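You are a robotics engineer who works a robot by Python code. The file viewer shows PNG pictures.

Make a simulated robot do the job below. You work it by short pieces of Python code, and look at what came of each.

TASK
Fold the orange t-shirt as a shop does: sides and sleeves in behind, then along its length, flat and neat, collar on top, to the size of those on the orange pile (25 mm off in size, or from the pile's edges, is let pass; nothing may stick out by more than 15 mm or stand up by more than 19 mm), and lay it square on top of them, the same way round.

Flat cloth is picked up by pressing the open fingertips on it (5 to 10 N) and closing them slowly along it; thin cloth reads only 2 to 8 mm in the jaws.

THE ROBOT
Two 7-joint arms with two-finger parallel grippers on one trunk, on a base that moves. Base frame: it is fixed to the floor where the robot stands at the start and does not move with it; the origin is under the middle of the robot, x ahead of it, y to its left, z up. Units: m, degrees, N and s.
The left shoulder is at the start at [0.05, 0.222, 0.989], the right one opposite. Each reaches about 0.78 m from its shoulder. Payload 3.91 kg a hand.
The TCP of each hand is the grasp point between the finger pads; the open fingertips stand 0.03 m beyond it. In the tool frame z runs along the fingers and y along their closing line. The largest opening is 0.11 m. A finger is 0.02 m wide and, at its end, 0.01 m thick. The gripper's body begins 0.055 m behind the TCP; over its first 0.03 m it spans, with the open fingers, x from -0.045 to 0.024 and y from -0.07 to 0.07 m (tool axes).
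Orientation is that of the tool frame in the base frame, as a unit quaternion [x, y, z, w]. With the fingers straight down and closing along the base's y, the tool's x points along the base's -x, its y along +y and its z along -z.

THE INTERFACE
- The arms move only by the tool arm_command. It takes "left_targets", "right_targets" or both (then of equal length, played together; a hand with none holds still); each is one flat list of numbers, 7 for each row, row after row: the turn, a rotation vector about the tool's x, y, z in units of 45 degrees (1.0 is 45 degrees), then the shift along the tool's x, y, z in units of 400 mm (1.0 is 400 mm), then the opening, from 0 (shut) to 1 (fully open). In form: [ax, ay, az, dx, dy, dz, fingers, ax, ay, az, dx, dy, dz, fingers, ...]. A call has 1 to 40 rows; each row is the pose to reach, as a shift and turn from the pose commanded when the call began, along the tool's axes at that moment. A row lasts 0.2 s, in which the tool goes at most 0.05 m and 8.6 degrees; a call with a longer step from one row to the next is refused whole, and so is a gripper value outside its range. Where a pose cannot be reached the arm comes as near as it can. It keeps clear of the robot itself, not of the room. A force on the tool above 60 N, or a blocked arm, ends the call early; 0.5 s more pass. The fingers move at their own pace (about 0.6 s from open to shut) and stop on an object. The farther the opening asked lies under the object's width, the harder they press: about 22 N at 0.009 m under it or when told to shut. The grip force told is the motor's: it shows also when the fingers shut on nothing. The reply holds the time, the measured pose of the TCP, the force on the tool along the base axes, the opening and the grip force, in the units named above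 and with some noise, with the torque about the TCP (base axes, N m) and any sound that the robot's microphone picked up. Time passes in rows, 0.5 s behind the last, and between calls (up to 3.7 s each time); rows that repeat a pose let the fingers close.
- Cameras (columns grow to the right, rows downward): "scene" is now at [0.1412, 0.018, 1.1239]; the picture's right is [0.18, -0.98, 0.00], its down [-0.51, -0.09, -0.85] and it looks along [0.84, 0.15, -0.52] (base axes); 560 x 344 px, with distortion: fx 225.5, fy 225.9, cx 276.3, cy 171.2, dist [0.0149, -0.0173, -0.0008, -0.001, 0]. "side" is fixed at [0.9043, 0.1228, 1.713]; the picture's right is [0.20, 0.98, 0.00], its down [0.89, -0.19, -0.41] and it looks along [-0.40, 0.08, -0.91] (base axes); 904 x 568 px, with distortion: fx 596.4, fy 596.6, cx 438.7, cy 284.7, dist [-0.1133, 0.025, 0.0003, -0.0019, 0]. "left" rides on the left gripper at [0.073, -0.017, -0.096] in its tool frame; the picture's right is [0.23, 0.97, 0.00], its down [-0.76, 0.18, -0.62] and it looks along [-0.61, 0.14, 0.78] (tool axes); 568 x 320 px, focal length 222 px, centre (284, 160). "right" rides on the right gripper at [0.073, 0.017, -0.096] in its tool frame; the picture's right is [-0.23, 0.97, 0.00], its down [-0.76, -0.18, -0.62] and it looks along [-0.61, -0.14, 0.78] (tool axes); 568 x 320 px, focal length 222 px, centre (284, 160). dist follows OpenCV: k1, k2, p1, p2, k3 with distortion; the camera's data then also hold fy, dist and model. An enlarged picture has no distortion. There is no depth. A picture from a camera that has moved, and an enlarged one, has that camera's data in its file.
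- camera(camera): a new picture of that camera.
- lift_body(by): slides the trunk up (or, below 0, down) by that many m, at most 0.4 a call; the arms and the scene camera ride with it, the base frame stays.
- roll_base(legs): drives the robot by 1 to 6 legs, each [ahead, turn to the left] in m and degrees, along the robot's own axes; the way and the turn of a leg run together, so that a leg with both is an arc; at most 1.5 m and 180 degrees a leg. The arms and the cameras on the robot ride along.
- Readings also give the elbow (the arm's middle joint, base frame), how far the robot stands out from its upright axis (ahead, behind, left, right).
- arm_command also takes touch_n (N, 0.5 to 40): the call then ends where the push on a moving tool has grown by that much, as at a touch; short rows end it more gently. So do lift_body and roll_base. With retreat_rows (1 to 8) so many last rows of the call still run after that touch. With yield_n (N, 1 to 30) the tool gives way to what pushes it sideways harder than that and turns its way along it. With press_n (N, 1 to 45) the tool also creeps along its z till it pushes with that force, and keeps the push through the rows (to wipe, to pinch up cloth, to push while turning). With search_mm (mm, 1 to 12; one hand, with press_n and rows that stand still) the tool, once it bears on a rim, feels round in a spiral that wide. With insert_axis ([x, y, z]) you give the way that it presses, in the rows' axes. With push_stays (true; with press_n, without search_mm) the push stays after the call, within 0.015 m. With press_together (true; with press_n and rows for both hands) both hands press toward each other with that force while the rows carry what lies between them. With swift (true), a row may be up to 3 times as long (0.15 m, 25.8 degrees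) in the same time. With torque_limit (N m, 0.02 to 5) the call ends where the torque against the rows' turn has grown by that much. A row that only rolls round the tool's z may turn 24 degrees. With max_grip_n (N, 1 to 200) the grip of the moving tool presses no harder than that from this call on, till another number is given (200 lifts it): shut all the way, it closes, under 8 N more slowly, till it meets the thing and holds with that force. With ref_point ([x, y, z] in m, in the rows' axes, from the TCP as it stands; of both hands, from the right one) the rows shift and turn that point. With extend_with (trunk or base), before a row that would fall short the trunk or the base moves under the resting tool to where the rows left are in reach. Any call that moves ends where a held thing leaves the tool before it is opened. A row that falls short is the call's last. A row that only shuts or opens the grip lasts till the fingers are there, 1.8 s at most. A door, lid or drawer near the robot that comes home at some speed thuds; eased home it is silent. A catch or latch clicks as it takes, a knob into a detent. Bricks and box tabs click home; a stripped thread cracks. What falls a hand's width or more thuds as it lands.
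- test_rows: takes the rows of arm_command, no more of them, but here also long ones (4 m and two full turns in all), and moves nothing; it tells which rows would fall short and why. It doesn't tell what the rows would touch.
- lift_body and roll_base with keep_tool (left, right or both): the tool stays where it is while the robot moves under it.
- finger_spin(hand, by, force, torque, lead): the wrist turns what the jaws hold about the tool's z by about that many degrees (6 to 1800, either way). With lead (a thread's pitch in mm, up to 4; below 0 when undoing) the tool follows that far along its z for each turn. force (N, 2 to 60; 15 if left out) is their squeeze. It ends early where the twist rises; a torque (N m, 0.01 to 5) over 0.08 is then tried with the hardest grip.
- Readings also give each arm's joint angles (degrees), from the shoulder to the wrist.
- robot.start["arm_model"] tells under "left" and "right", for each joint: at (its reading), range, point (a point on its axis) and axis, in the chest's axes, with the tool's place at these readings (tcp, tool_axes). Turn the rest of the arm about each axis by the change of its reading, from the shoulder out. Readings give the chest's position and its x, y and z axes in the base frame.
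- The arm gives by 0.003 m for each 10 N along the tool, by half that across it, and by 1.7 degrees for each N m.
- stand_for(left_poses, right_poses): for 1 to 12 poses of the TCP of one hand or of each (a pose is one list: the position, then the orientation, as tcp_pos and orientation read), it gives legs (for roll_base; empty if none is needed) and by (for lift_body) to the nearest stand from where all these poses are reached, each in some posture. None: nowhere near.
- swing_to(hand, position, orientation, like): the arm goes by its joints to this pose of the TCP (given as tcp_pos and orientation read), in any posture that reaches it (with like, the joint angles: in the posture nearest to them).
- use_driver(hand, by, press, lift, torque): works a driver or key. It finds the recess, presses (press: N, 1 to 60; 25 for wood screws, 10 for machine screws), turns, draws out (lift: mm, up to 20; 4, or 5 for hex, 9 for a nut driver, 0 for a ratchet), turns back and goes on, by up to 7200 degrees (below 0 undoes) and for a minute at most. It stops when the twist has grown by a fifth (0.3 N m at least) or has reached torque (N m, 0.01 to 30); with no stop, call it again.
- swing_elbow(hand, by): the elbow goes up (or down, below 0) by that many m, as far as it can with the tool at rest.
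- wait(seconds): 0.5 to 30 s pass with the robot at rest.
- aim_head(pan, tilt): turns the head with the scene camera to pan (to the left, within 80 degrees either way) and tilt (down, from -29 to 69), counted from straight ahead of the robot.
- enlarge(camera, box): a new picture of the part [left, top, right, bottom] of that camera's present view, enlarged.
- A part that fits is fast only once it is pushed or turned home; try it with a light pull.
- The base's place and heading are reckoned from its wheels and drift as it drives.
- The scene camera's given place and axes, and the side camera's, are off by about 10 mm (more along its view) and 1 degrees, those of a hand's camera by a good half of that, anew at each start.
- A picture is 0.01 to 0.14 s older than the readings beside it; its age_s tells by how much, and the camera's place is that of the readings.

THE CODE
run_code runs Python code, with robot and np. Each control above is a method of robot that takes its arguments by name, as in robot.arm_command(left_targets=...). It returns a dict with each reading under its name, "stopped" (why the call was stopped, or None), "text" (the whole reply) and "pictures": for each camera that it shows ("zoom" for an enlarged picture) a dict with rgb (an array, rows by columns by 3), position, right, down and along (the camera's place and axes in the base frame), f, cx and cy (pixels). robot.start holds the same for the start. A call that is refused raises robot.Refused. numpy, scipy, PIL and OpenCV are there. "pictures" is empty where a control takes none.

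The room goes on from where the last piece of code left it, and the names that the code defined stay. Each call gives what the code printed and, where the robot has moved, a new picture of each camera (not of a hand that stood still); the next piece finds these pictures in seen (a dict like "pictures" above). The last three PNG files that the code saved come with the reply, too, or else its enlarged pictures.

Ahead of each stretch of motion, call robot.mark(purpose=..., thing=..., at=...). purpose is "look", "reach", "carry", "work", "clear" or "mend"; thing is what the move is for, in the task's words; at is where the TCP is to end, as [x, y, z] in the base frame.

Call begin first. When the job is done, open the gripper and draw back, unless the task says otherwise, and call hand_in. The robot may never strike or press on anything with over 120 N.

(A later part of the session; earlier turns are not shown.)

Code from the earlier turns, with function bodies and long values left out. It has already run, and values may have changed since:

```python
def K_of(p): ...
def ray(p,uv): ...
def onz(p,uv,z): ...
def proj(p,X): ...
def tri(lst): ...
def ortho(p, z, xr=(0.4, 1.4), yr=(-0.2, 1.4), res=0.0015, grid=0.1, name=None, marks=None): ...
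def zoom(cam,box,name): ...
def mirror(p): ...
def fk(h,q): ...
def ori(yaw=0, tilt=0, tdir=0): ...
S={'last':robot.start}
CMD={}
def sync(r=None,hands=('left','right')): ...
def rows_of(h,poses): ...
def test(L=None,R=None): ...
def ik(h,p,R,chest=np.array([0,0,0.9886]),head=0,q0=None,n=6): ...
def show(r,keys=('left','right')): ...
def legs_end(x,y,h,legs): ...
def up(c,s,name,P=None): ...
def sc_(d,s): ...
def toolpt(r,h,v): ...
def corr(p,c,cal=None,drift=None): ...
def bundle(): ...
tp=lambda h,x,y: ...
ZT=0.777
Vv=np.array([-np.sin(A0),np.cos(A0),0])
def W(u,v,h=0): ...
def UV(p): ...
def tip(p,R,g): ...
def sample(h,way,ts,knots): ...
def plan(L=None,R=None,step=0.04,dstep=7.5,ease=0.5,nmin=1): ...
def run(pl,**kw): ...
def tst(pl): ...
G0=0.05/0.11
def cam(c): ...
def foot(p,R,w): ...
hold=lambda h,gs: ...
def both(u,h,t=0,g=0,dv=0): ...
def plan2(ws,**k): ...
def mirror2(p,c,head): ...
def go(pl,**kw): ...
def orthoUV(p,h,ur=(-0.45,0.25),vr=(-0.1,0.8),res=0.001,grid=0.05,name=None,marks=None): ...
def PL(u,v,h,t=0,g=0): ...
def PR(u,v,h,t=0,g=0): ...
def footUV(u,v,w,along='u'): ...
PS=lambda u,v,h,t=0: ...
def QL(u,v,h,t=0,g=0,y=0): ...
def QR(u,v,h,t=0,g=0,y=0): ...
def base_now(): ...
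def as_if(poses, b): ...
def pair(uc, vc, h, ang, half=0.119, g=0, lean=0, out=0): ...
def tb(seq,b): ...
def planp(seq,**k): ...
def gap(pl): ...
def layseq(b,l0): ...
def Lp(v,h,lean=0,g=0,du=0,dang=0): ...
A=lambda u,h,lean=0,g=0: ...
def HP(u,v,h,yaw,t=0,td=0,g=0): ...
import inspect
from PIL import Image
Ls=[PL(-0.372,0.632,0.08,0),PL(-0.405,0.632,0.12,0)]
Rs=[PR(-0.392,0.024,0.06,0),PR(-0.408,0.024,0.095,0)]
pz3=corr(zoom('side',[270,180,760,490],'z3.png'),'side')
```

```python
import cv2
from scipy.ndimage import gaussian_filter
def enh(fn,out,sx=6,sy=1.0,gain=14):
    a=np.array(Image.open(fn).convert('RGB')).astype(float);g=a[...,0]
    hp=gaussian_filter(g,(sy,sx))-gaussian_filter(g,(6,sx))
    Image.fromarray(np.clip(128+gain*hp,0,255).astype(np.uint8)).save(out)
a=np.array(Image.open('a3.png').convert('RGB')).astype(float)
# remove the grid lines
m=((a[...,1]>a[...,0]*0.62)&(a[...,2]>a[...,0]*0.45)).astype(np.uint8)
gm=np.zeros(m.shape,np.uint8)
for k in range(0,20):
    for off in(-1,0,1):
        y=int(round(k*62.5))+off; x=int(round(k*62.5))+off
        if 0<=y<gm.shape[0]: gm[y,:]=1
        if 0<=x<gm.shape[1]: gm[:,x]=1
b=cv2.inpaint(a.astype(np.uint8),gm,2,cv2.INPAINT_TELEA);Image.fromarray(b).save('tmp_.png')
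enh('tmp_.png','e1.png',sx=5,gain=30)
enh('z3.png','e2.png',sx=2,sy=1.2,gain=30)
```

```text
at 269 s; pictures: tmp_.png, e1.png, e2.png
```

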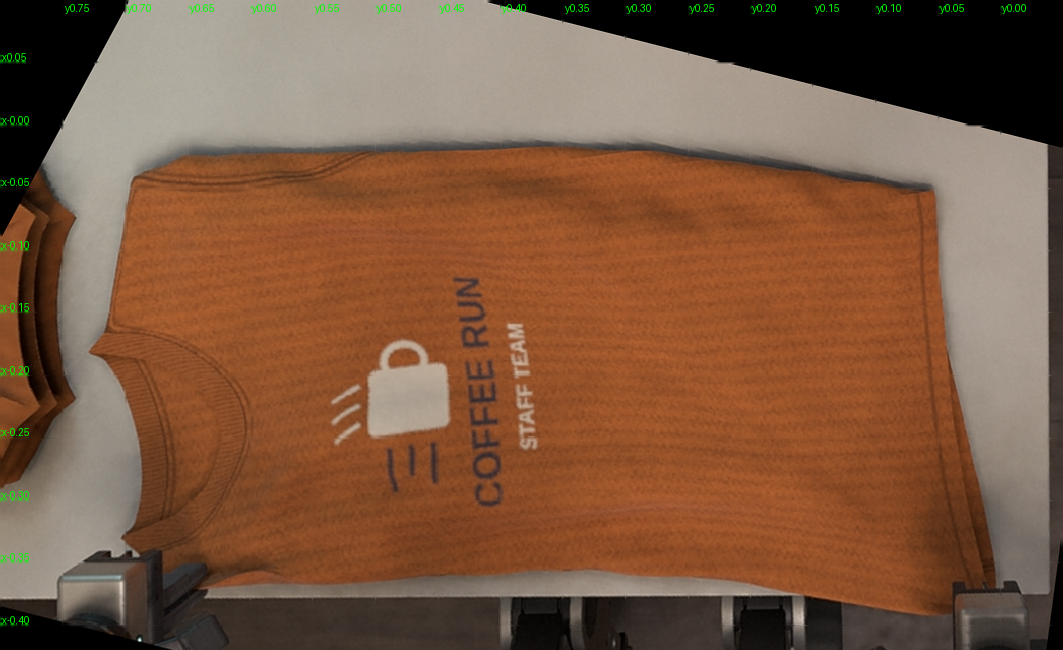

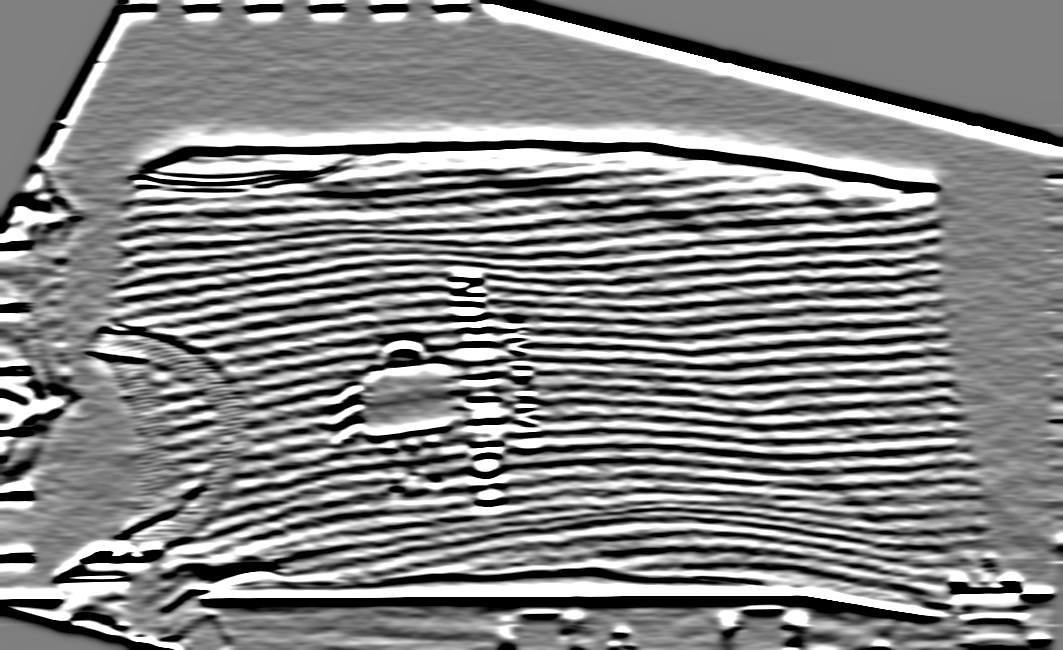

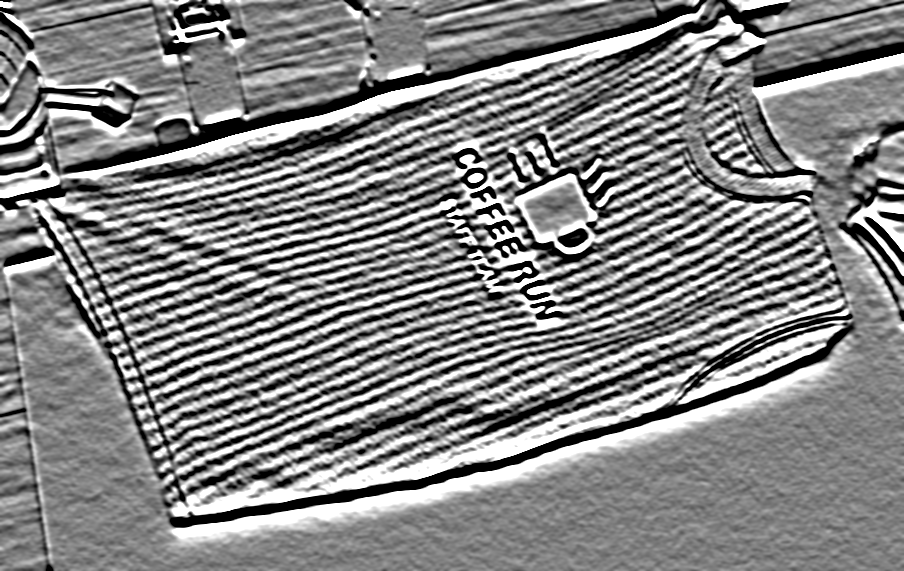

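```python
robot.mark(purpose='mend',thing='orange t-shirt',at=list(W(-0.405,0.024,0.05)))
r=robot.roll_base(legs=[[0.05,0]]);show(r);sync(r);print(base_now())
print([UV(CMD[h][0]+CMD[h][1].apply([0,0,0.03])) for h in CMD])
Ls=[PL(-0.25,0.632,0.26,15),PL(-0.08,0.632,0.40,42),PL(0.05,0.632,0.45,62),PL(0.095,0.632,0.43,66)]
Rs=[PR(-0.25,0.024,0.28,15),PR(-0.08,0.024,0.44,42),PR(0.05,0.024,0.50,64),PR(0.095,0.024,0.475,68)]
pl=plan(L=Ls,R=Rs,step=0.04);tst(pl)
```

```text
t 270.6 stopped: None | base [0.2413, 0.2684, 2.1] chest [0.2405, 0.2654, 1.0631]
  left [0.5166, 0.5842, 0.9266] F [1.6, -1.8, 0.3] w 0.004 g 18.1 q [115.9, 85.4, -103.6, 135.6, -79.7, 97.0, -39.5]
  right [0.531, -0.0222, 0.9021] F [-0.4, 0.8, -0.2] w 0.0026 g 21.7 q [113.0, 85.1, -106.3, 138.6, -83.6, 92.9, -36.4]
[-0.6393  0.3205  0.4   ]
[array([-0.3538,  0.6309,  0.1196]), array([-0.3575,  0.0245,  0.0951])]
every row is in reach
at 271 s; pictures: scene, right, left, side
```

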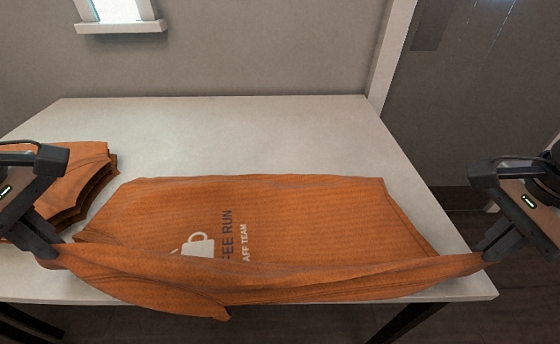

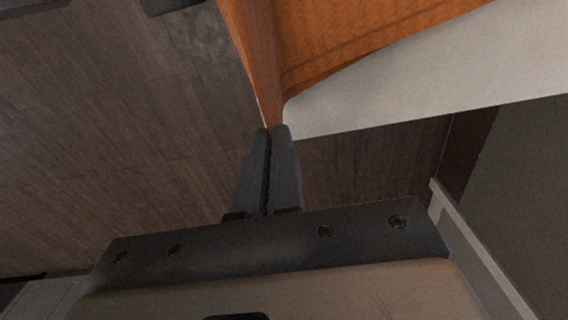

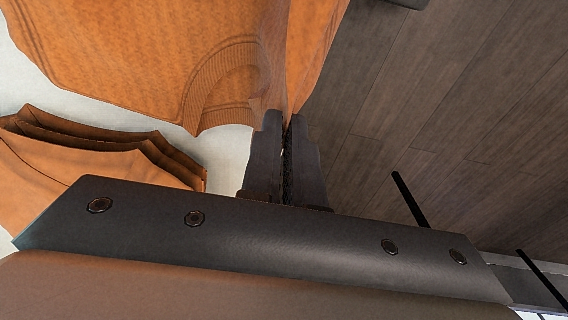

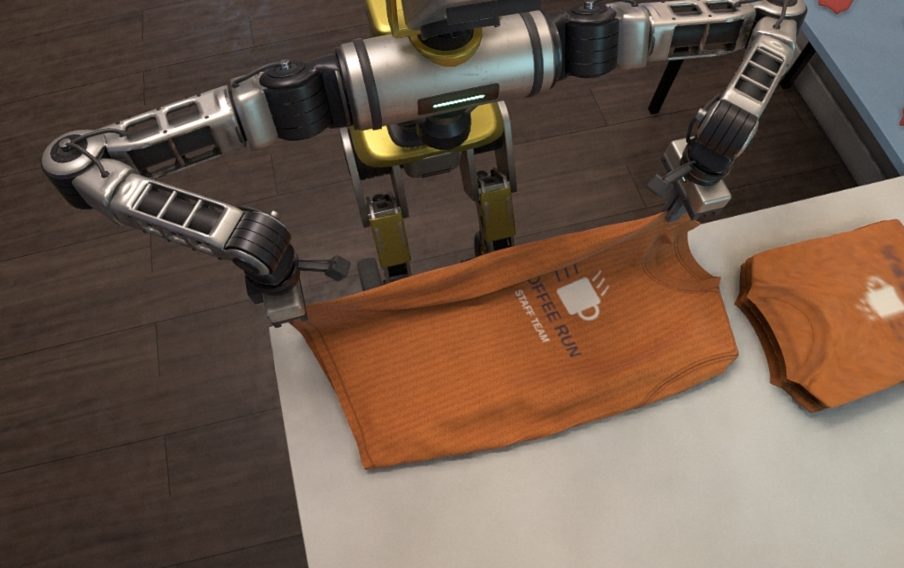

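```python
r=go(pl)
z=zoom('scene',[130,60,430,240],'z1.png')
```

```text
t 278.8 stopped: None | base [0.2415, 0.2684, 2.1] chest [0.2407, 0.2654, 1.0633]
  left [0.9373, 0.596, 1.2201] F [1.0, -6.5, 0.6] w 0.004 g 17.8 q [115.0, 34.3, -88.2, 51.5, -104.6, 52.5, -68.9]
  right [0.9556, -0.0094, 1.2626] F [-0.4, 0.8, -0.8] w 0.0026 g 21.6 q [118.4, 30.5, -87.3, 45.8, -104.1, 54.0, -71.0]
   ["left joints allow a turn about the tool's z of: [100.0, -240.0]", "right joints allow a turn about the tool's z of: [250.0, -100.0]", 'stops so far: 1']
at 279 s; pictures: scene, right, left, side, z1.png
```

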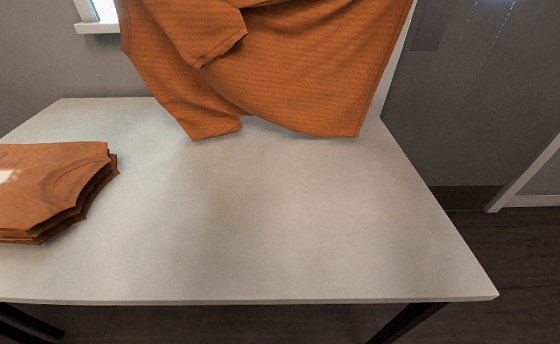

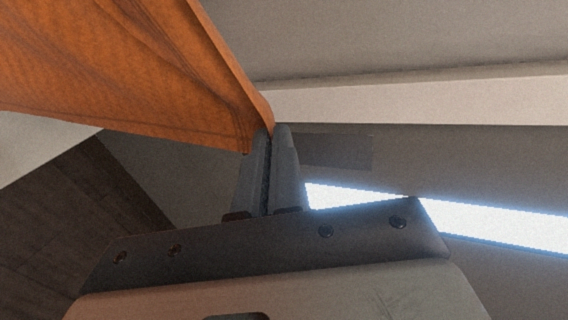

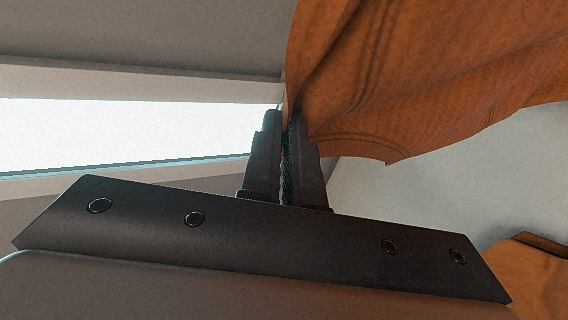

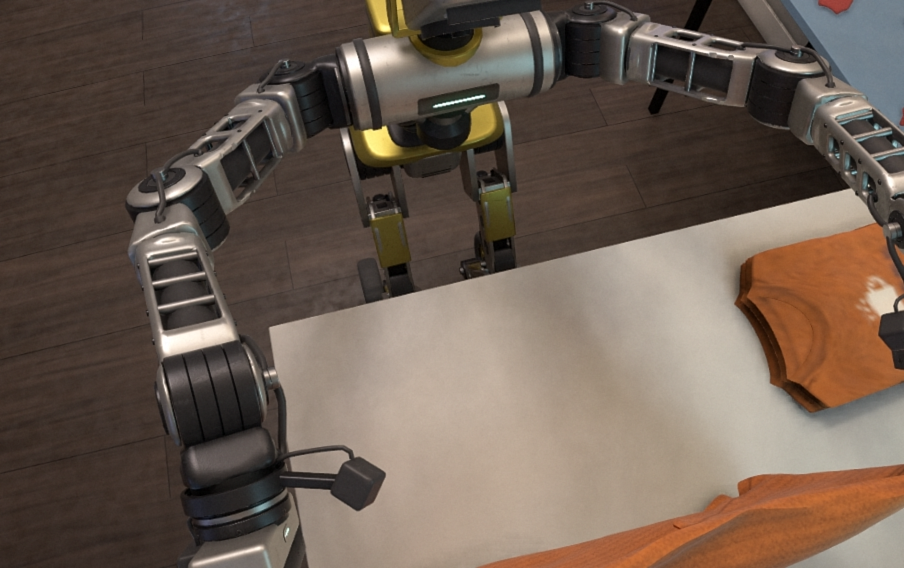

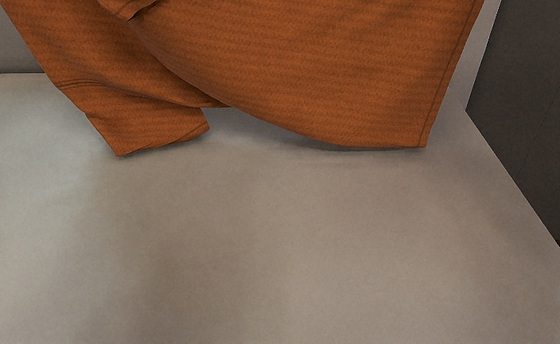

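```python
pc=cam('scene');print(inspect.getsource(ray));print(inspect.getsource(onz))
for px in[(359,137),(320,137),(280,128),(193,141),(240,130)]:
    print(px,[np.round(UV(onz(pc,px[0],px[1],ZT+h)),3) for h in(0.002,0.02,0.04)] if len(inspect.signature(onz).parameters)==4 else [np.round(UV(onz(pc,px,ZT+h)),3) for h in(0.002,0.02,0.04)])
z=zoom('scene',[290,105,390,165],'z1.png')
```

```text
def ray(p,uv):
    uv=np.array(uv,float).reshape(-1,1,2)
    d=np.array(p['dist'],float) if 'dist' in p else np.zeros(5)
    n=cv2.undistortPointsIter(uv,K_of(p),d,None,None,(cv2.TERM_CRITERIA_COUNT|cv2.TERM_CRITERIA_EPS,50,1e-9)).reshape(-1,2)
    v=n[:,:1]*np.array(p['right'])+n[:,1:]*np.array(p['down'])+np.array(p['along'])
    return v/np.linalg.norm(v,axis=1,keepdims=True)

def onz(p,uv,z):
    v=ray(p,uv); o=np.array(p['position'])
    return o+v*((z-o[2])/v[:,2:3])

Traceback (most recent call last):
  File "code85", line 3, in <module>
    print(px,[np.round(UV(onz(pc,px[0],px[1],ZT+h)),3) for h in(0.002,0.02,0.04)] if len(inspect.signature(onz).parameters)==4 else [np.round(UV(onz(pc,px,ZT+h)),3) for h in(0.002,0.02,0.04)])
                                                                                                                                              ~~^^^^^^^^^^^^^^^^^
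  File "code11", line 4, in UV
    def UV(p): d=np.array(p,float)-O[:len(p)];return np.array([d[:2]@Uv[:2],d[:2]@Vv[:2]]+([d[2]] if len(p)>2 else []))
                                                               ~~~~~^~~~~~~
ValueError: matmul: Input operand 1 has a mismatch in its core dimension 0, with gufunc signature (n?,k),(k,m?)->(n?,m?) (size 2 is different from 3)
at 280 s; pictures: none, as the robot has not moved
```

```python
def PUV(p,px,h): return np.round(UV(onz(p,px,ZT+h)[0]),3)
for px in[(359,137),(320,137),(280,128),(193,141),(240,130)]:
    print(px,[PUV(pc,px,h) for h in(0.002,0.02,0.04)])
z=zoom('scene',[290,105,390,165],'z1.png')
```

```text
(359, 137) [array([0.078, 0.064, 0.002]), array([0.052, 0.076, 0.02 ]), array([0.023, 0.089, 0.04 ])]
(320, 137) [array([0.083, 0.185, 0.002]), array([0.056, 0.192, 0.02 ]), array([0.027, 0.198, 0.04 ])]
(280, 128) [array([0.14 , 0.31 , 0.002]), array([0.111, 0.31 , 0.02 ]), array([0.079, 0.311, 0.04 ])]
(193, 141) [array([0.075, 0.582, 0.002]), array([0.049, 0.571, 0.02 ]), array([0.02 , 0.558, 0.04 ])]
(240, 130) [array([0.133, 0.442, 0.002]), array([0.104, 0.437, 0.02 ]), array([0.073, 0.431, 0.04 ])]
at 280 s; pictures: z1.png
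```

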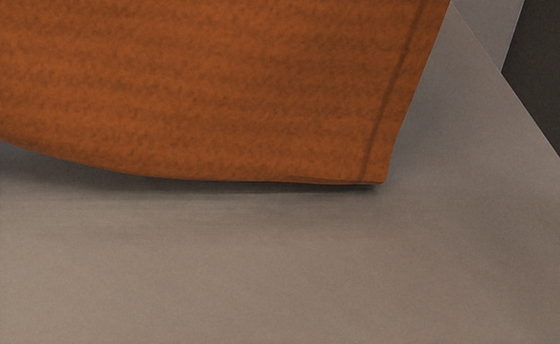

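```python
Ls=[PL(0.04,0.632,0.378,55),PL(-0.06,0.632,0.272,38),PL(-0.16,0.632,0.162,20),PL(-0.25,0.632,0.07,6),PL(-0.305,0.632,0.028,0),PL(-0.325,0.632,0.018,0)]
Rs=[PR(0.03,0.024,0.447,58),PR(-0.08,0.024,0.342,40),PR(-0.2,0.024,0.215,20),PR(-0.32,0.024,0.09,2),PR(-0.383,0.024,0.03,-7),PR(-0.405,0.024,0.016,-9)]
r=go(plan(L=Ls,R=Rs,step=0.035))
pz3=corr(zoom('side',[260,220,800,560],'z3.png'),'side')
o=orthoUV(pz3,0.006,ur=(-0.42,0.15),vr=(-0.05,0.8),res=0.0008,grid=0.05,name='o2.png')
z=zoom('scene',[380,220,540,330],'z1.png')
```

```text
t 285.4 stopped: None | base [0.2415, 0.2684, 2.1] chest [0.2405, 0.2654, 1.0632]
  left [0.5446, 0.5858, 0.8261] F [1.4, -1.1, 1.8] w 0.0036 g 17.6 q [96.5, 81.0, -107.7, 130.1, -96.4, 80.5, -41.0]
  right [0.4874, -0.0245, 0.823] F [1.6, 0.4, -0.6] w 0.0026 g 22.0 q [96.7, 86.8, -110.8, 140.5, -93.2, 86.1, -35.9]
   ["left joints allow a turn about the tool's z of: [130.0, -210.0]", "right joints allow a turn about the tool's z of: [200.0, -130.0]", 'stops so far: 1']
at 286 s; pictures: scene, right, left, side, z3.png, o2.png, z1.png
```

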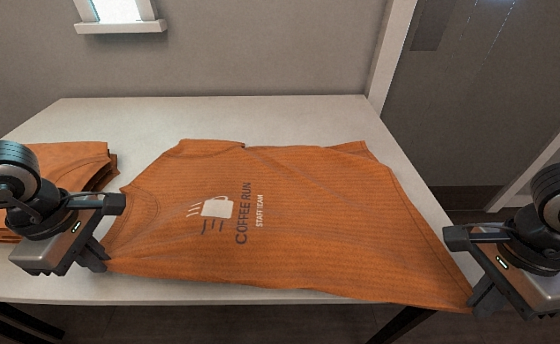

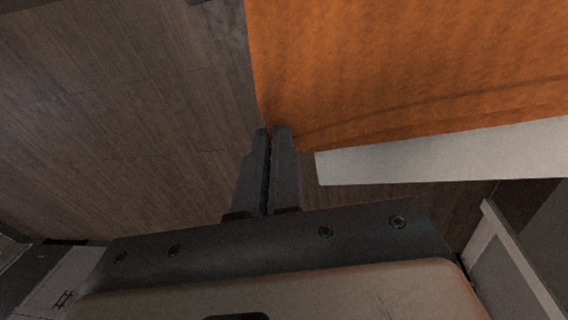

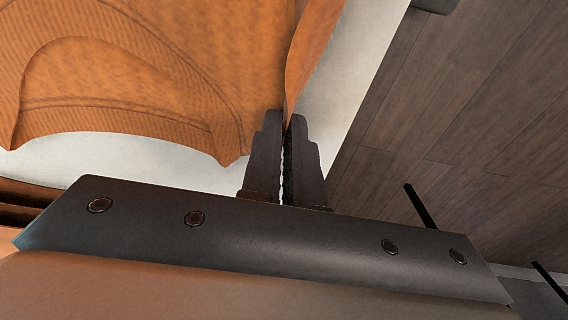

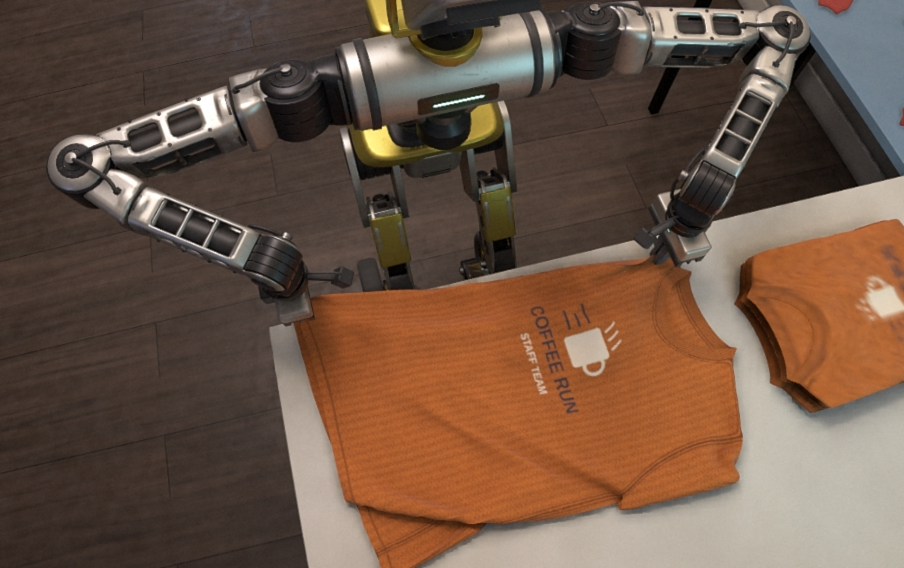

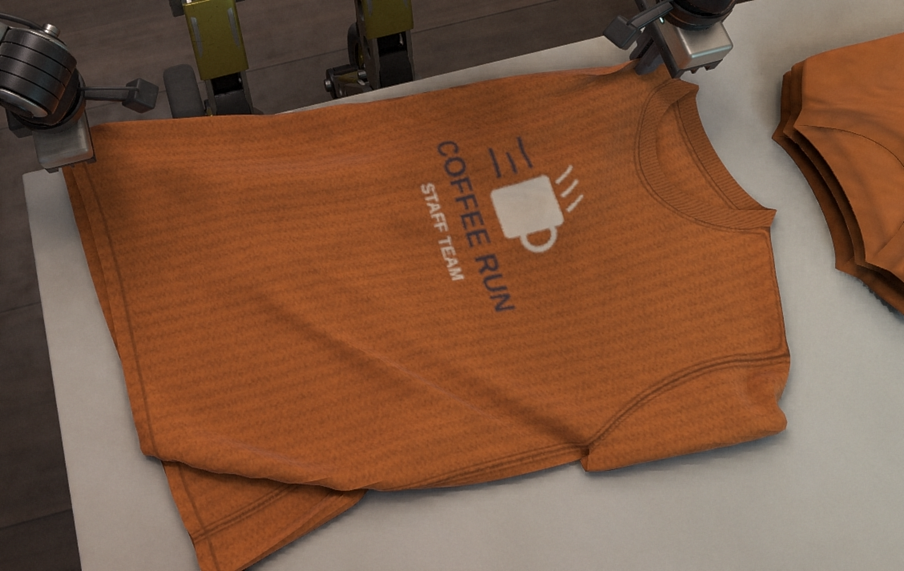

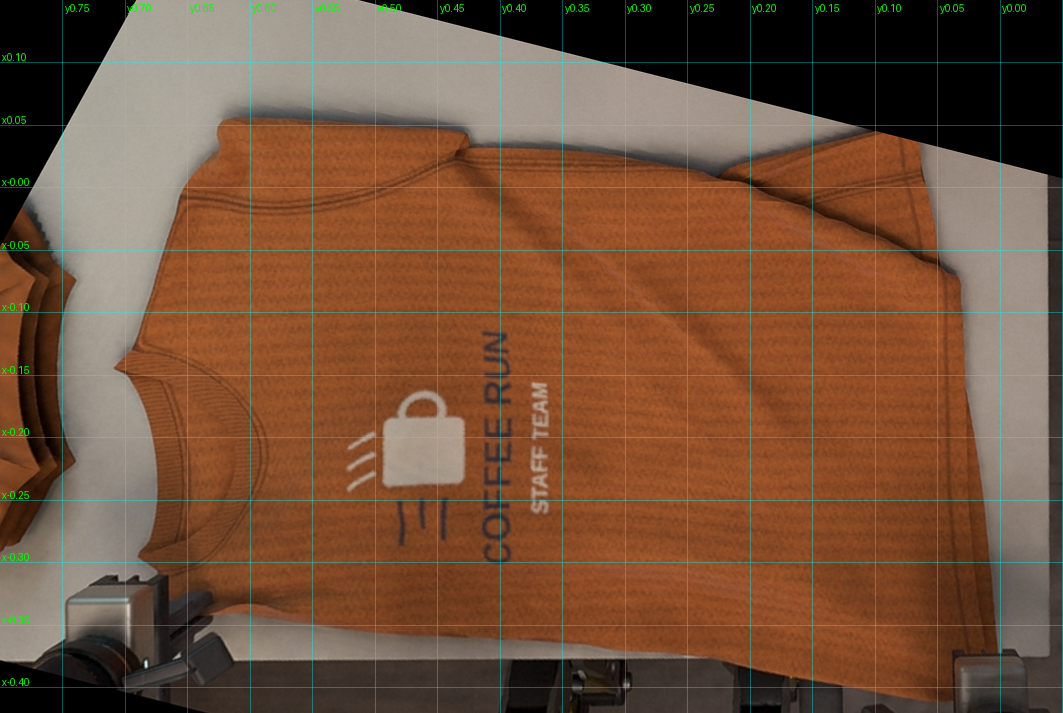

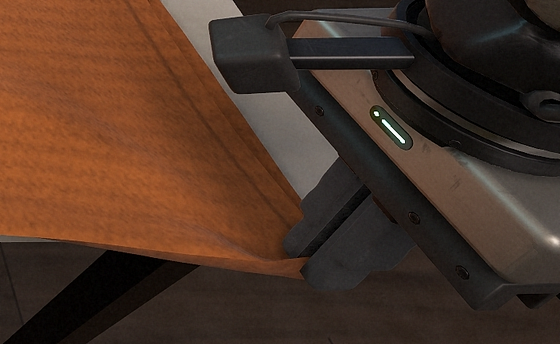

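```python
robot.mark(purpose='mend',thing='orange t-shirt',at=list(W(-0.335,0.035,0.04)))
pl={'right':hold('right',[G0*0.6,G0])}
p2=plan(R=[PR(-0.40,0.024,0.034,-7,G0),PR(-0.36,0.03,0.042,-2,G0),PR(-0.335,0.034,0.036,0,G0)],step=0.025)
pl['right']+=[(p[0],p[1],G0) for p in p2['right']]
r=go(pl)
pr=cam('right')
o=orthoUV(pr,0.005,ur=(-0.42,-0.22),vr=(-0.04,0.16),res=0.0003,grid=0.01,name='o1.png')
z=zoom('scene',[380,230,540,340],'z1.png')
pz3=corr(zoom('side',[260,220,800,560],'z3.png'),'side')
```

```text
t 287.9 stopped: None | base [0.2415, 0.2684, 2.1] chest [0.2405, 0.2653, 1.0633]
  right [0.5527, -0.0124, 0.8427] F [-0.9, 0.0, 0.6] w 0.0505 g 0.1 q [102.8, 79.2, -111.1, 134.6, -94.3, 82.6, -34.2]
   ["right joints allow a turn about the tool's z of: [200.0, -130.0]", 'stops so far: 1']
at 288 s; pictures: scene, right, side, o1.png, z1.png, z3.png
```

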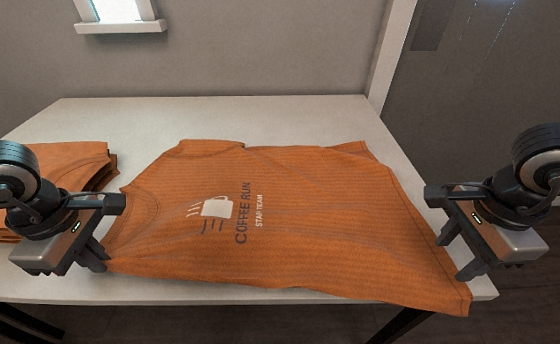

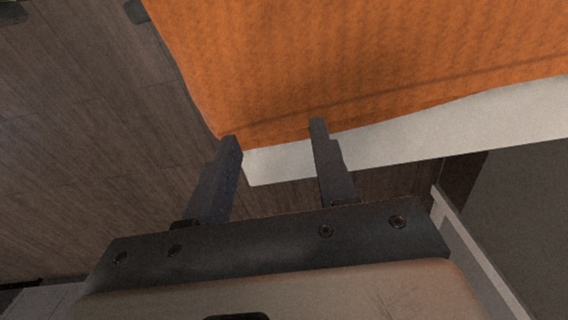

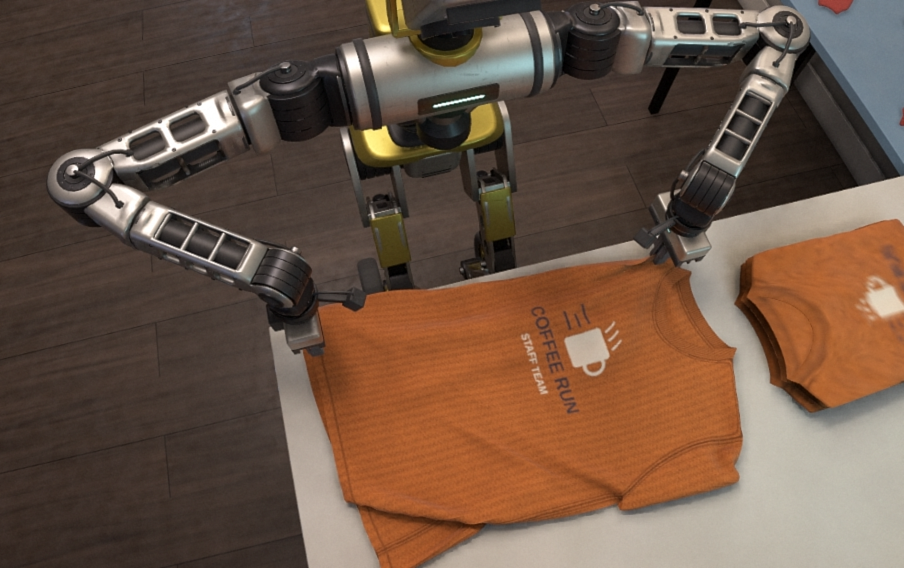

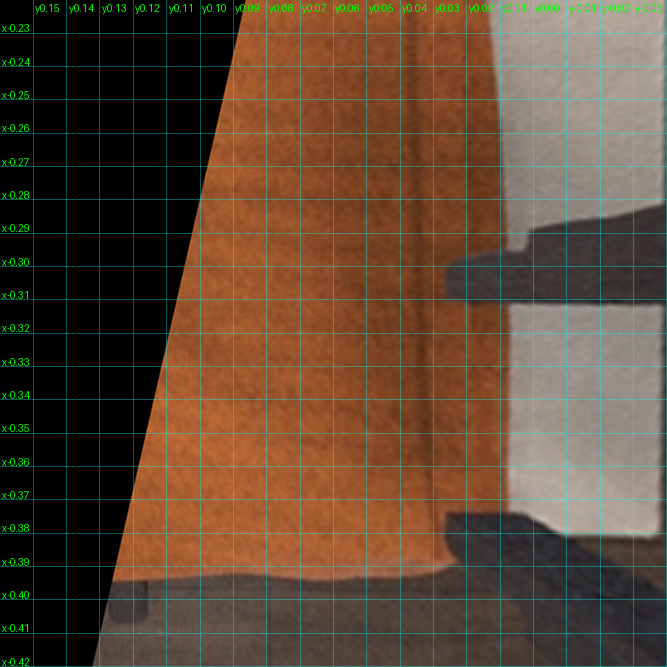

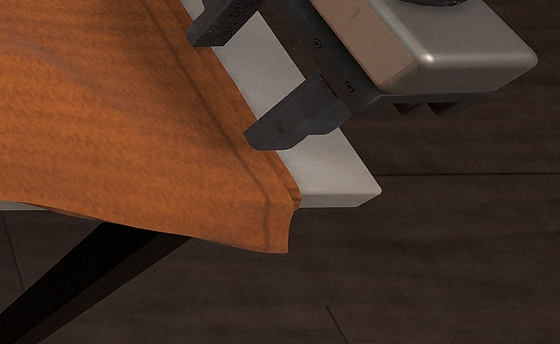

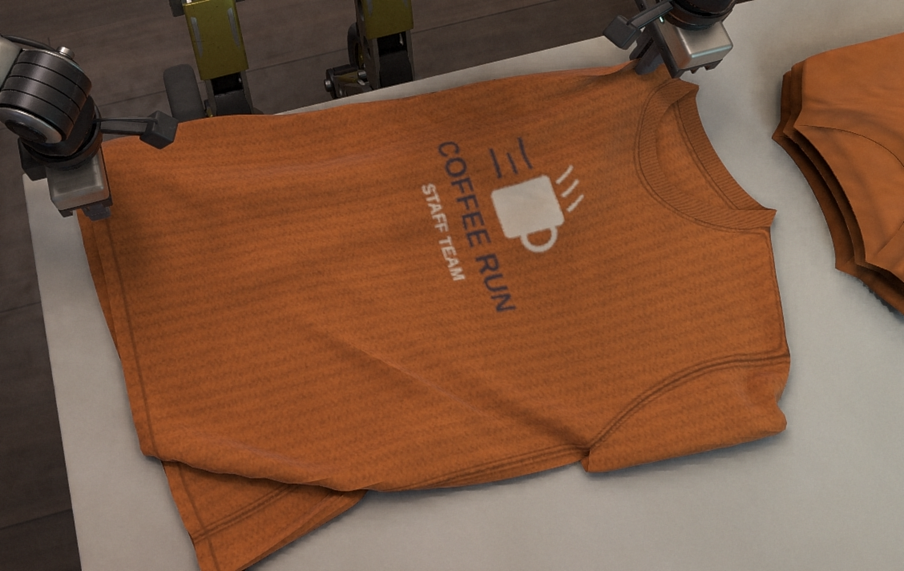

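```python
z=corr(robot.enlarge(camera='scene',box=[380,230,540,340])['pictures']['zoom'],'scene')
def onv(p,px,v):
    d=ray(p,px)[0];o=np.array(p['position']);t=(v-UV(o)[1])/(d@Vv);return np.round(UV(o+d*t),3)
for px in[(298,195),(291,215),(287,253)]: print(px,[onv(z,px,v) for v in(0.012,0.017,0.025)])
print(PUV(z,(298,195),0.004),PUV(z,(381,194),0.002))
pz4=corr(zoom('side',[280,270,620,500],'z4.png'),'side')
o=orthoUV(pz4,0.006,ur=(-0.42,-0.08),vr=(-0.02,0.5),res=0.0005,grid=10,name='o4.png')
enh('o4.png','e1.png',sx=6,sy=1.5,gain=25)
z=zoom('scene',[420,280,500,330],'z1.png')
```

```text
(298, 195) [array([-0.386,  0.012,  0.006]), array([-0.388,  0.017,  0.012]), array([-0.391,  0.025,  0.022])]
(291, 215) [array([-0.392,  0.012, -0.008]), array([-0.394,  0.017, -0.001]), array([-0.397,  0.025,  0.009])]
(287, 253) [array([-0.406,  0.012, -0.027]), array([-0.407,  0.017, -0.02 ]), array([-0.41 ,  0.025, -0.009])]
[-0.385  0.01   0.004] [-0.385 -0.038  0.002]
at 288 s; pictures: o4.png, e1.png, z1.png
```

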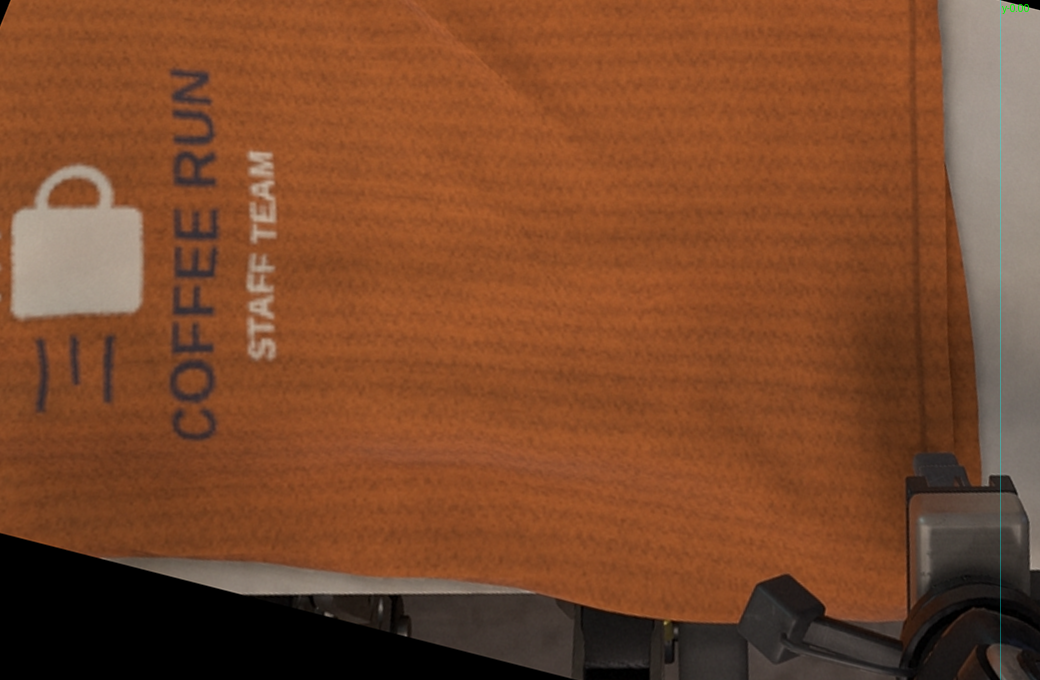

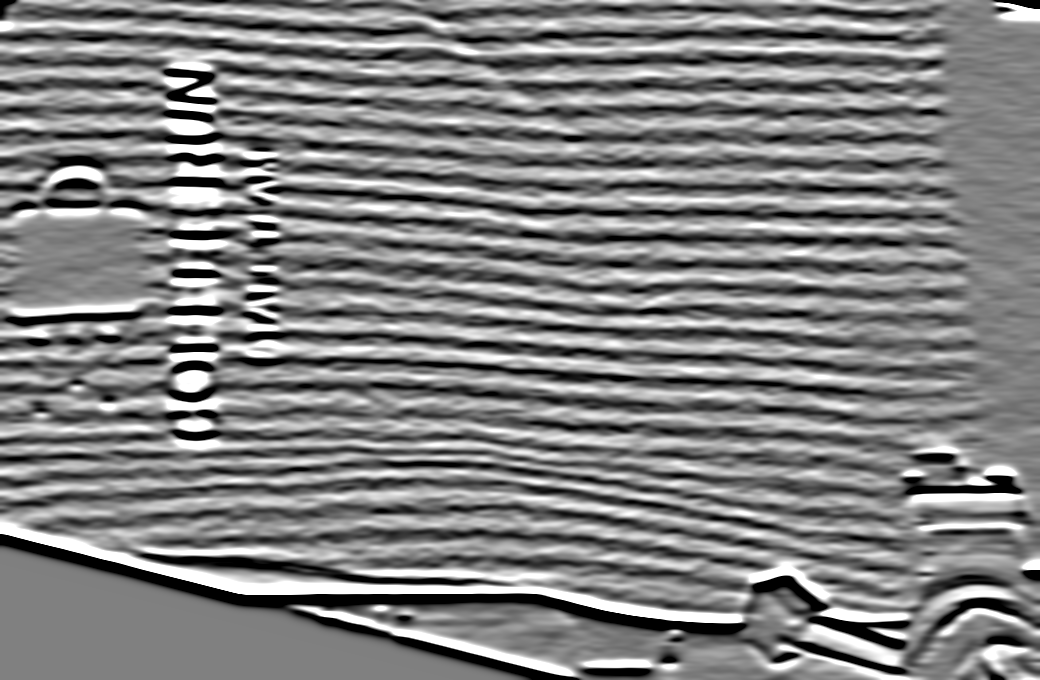

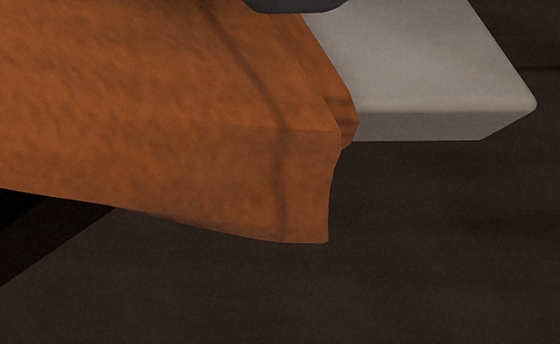

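```python
r=go(plan(R=[PR(-0.32,0.037,0.026,0,G0),PR(-0.312,0.038,0.011,0,G0)],step=0.015))
r=run({'right':hold('right',[G0]*7)},press_n=7)
print(UV(CMD['right'][0]+CMD['right'][1].apply([0,0,0.03])))
r=run({'right':hold('right',list(np.linspace(G0,0,7)[1:])+[0])},press_n=7)
print(UV(CMD['right'][0]+CMD['right'][1].apply([0,0,0.03])))
z=zoom('scene',[380,220,540,330],'z1.png')
```

```text
t 289.0 stopped: None | base [0.2415, 0.2684, 2.1] chest [0.2406, 0.2654, 1.0633]
  right [0.5753, -0.0077, 0.8176] F [0.1, 0.4, 0.7] w 0.0505 g 0.0 q [98.7, 74.2, -112.2, 129.2, -97.0, 78.1, -34.3]
   ["right joints allow a turn about the tool's z of: [200.0, -130.0]", 'stops so far: 1']
t 290.5 stopped: None | base [0.2415, 0.2684, 2.1] chest [0.2403, 0.2655, 1.0632]
  right [0.5754, -0.0076, 0.8129] F [0.7, -2.6, 6.1] w 0.0505 g 0.0 q [97.9, 74.0, -112.4, 128.9, -97.8, 77.4, -34.1]
  synced right [-0.0006 -0.0003 -0.0051]
   ["right joints allow a turn about the tool's z of: [200.0, -130.0]", 'stops so far: 1']
[-0.3127  0.0376  0.0059]
t 293.6 stopped: None | base [0.2415, 0.2684, 2.1] chest [0.2402, 0.2656, 1.0633]
  right [0.5754, -0.0072, 0.8128] F [0.7, 1.6, 6.6] w 0.0036 g 21.9 q [97.7, 74.4, -112.2, 129.2, -98.1, 77.0, -34.5]
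  synced right [ 0.      0.0004 -0.0001]
   ["right joints allow a turn about the tool's z of: [200.0, -130.0]", 'stops so far: 1']
[-0.3124  0.0381  0.0058]
at 294 s; pictures: scene, right, side, z1.png
```

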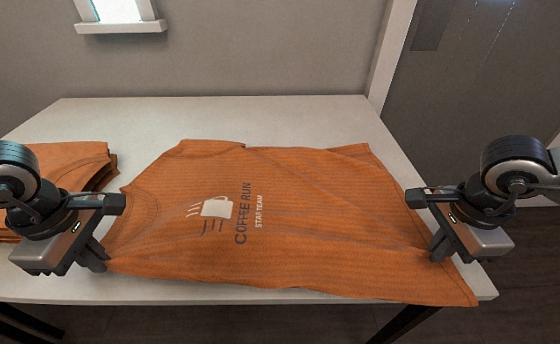

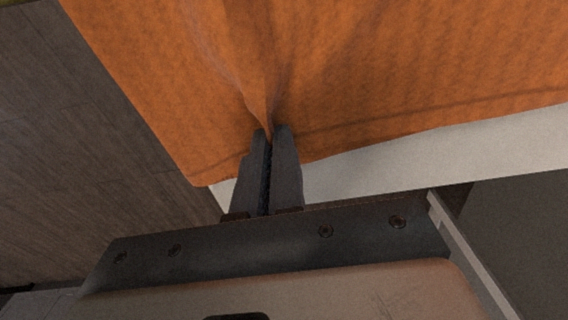

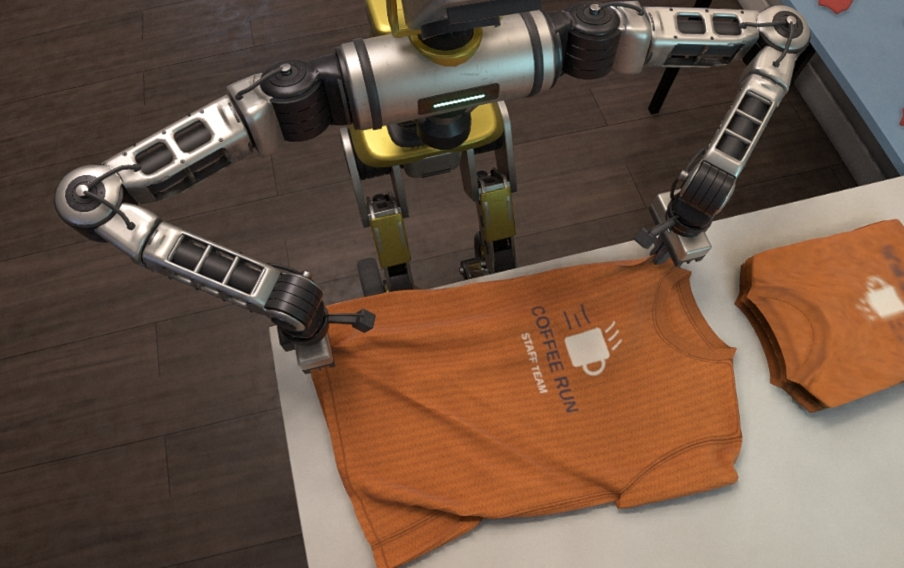

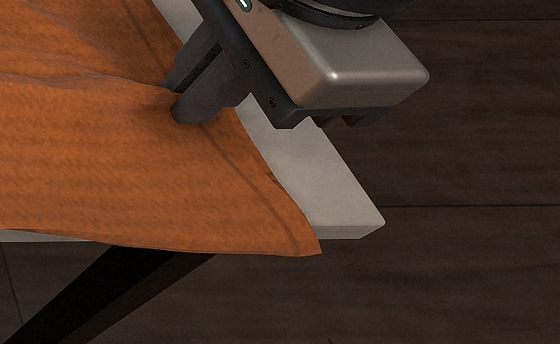

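```python
vL,vR=0.631,0.021
robot.mark(purpose='work',thing='orange t-shirt',at=list(W(-0.43,0.631,0.53)))
print([l for l in S['last']['text'].split('\n') if l.startswith('stands')])
Ls=[PL(-0.33,0.631,0.09,0),PL(-0.385,0.631,0.32,10),PL(-0.43,0.631,0.535,28)]
Rs=[PR(-0.325,0.028,0.085,0),PR(-0.385,0.022,0.32,10),PR(-0.43,0.021,0.535,28)]
pl=plan(L=Ls,R=Rs,step=0.04)
r=go(pl)
if r: sync(r)
```

```text
['stands out: [0.38, 0.29, 0.58, 0.57]']
NOT RUN: left hand would fall short: row 9, 10, 11, 12, 13, 14, 15 (row 9: joint 1, 6 at its end (1 is at the shoulder); short by 0.007 m and 0.0 degrees; another posture of the arm reaches the last pose; with extend_with the robot looks for a place from which the rows are in reach)
right hand would fall short: row 10, 11, 12, 13, 14, 15 (row 10: joint 1, 6 at its end (1 is at the shoulder); short by 0.038 m and 3.0 degrees; another posture of the arm reaches the last pose; with extend_with the robot looks for a place from which the rows are in reach)
at 294 s; pictures: scene, side
```

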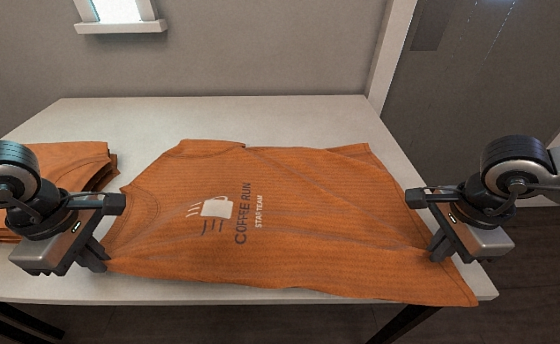

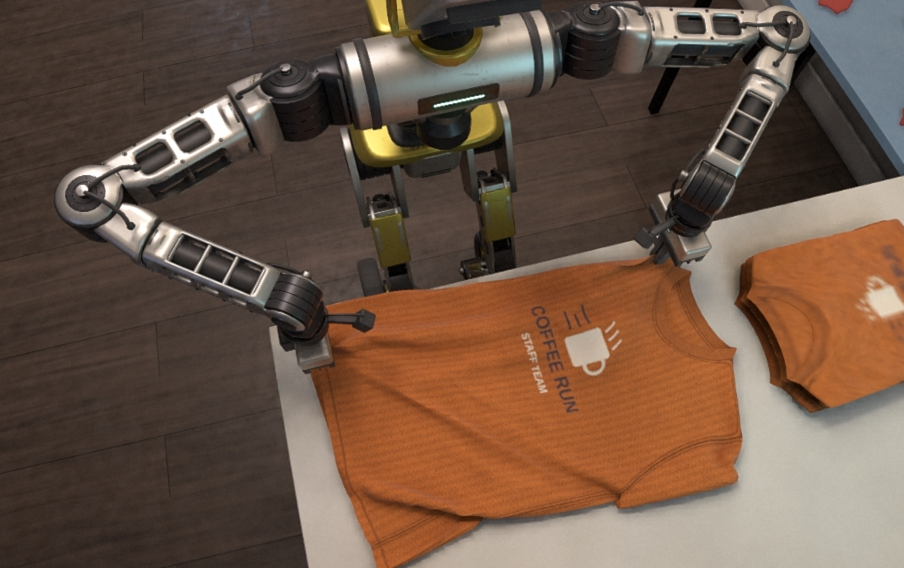

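```python
for (u1,t1,u2,t2) in[(-0.385,35,-0.43,60),(-0.36,30,-0.40,55),(-0.335,28,-0.36,55),(-0.33,30,-0.355,62)]:
    Ls=[PL(-0.325,0.631,0.09,3),PL(u1,0.631,0.32,t1),PL(u2,0.631,0.535,t2)]
    Rs=[PR(-0.32,0.028,0.085,3),PR(u1,0.022,0.32,t1),PR(u2,0.021,0.535,t2)]
    print(u1,t1,u2,t2);tst(plan(L=Ls,R=Rs,step=0.04))
```

```text
-0.385 35 -0.43 60
right hand would fall short: row 12, 13, 14, 15 (row 12: joint 1, 6 at its end (1 is at the shoulder); short by 0.025 m and 3.0 degrees; another posture of the arm reaches the last pose; with extend_with the robot looks for a place from which the rows are in reach)
-0.36 30 -0.4 55
left hand would fall short: row 13, 14, 15 (row 13: joint 1, 6 at its end (1 is at the shoulder); short by 0.011 m and 1.0 degrees; another posture of the arm reaches the last pose; with extend_with the robot looks for a place from which the rows are in reach)
right hand would fall short: row 13, 14, 15 (row 13: joint 1, 6 at its end (1 is at the shoulder); short by 0.009 m and 1.0 degrees; another posture of the arm reaches the last pose; with extend_with the robot looks for a place from which the rows are in reach)
-0.335 28 -0.36 55
every row is in reach
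-0.33 30 -0.355 62
every row is in reach
at 294 s; pictures: scene, side
```

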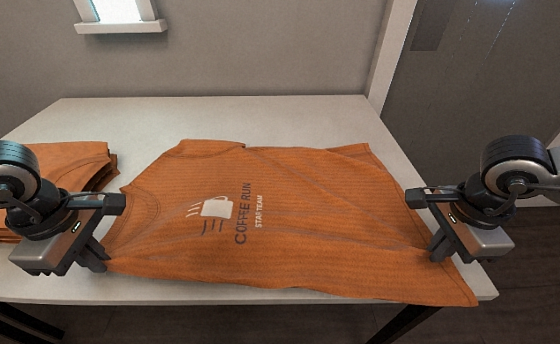

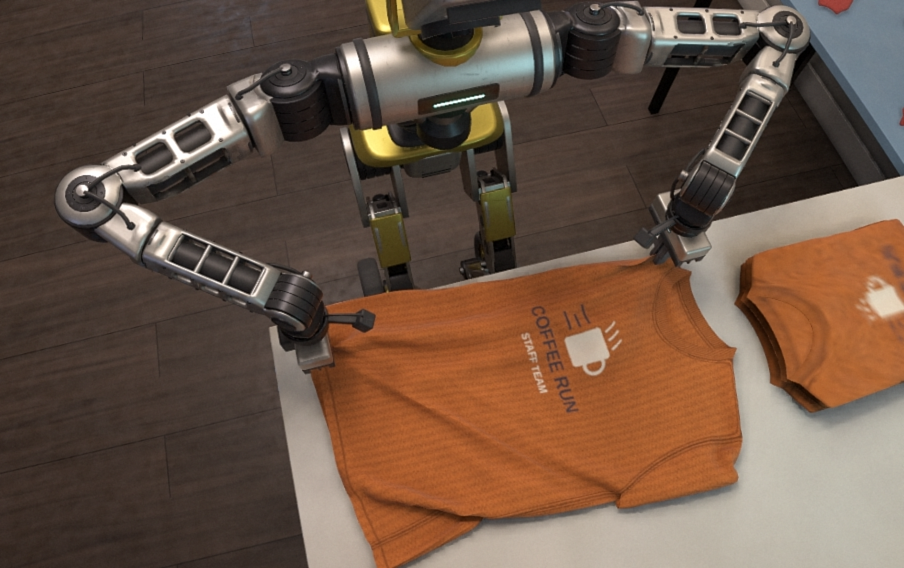

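```python
Ls=[PL(-0.325,0.631,0.09,3),PL(-0.335,0.631,0.32,28),PL(-0.358,0.631,0.535,56)]
Rs=[PR(-0.32,0.028,0.085,3),PR(-0.335,0.022,0.32,28),PR(-0.358,0.021,0.535,56)]
r=go(plan(L=Ls,R=Rs,step=0.04))
r=robot.roll_base(legs=[[-0.08,0]]);show(r);sync(r);print(base_now())
print([UV(CMD[h][0]+CMD[h][1].apply([0,0,0.03])) for h in CMD])
```

```text
t 297.2 stopped: None | base [0.2415, 0.2684, 2.1] chest [0.2406, 0.2654, 1.0631]
  left [0.487, 0.5823, 1.3295] F [-0.7, -5.2, 0.4] w 0.0036 g 17.3 q [158.8, 63.7, -73.1, 105.4, -75.3, 115.3, -44.2]
  right [0.5087, -0.0264, 1.3262] F [0.6, 0.9, -0.5] w 0.0036 g 22.0 q [159.2, 63.0, -73.8, 106.6, -75.0, 115.3, -42.2]
   ["left joints allow a turn about the tool's z of: [120.0, -210.0]", "right joints allow a turn about the tool's z of: [210.0, -130.0]", 'stops so far: 1']
t 298.6 stopped: None | base [0.1577, 0.2608, 2.3] chest [0.1594, 0.2627, 1.0631]
  left [0.4057, 0.5804, 1.329] F [0.4, -5.7, 0.9] w 0.0036 g 17.5 q [158.7, 63.8, -73.1, 105.5, -75.4, 115.3, -44.3]
  right [0.4279, -0.0288, 1.3261] F [-0.6, 0.9, -1.4] w 0.0036 g 22.4 q [159.1, 63.1, -73.8, 106.6, -75.0, 115.3, -42.2]
[-0.7204  0.3202  0.6   ]
[array([-0.44  ,  0.6304,  0.5351]), array([-0.436 ,  0.0209,  0.5321])]
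at 299 s; pictures: scene, right, left, side
```

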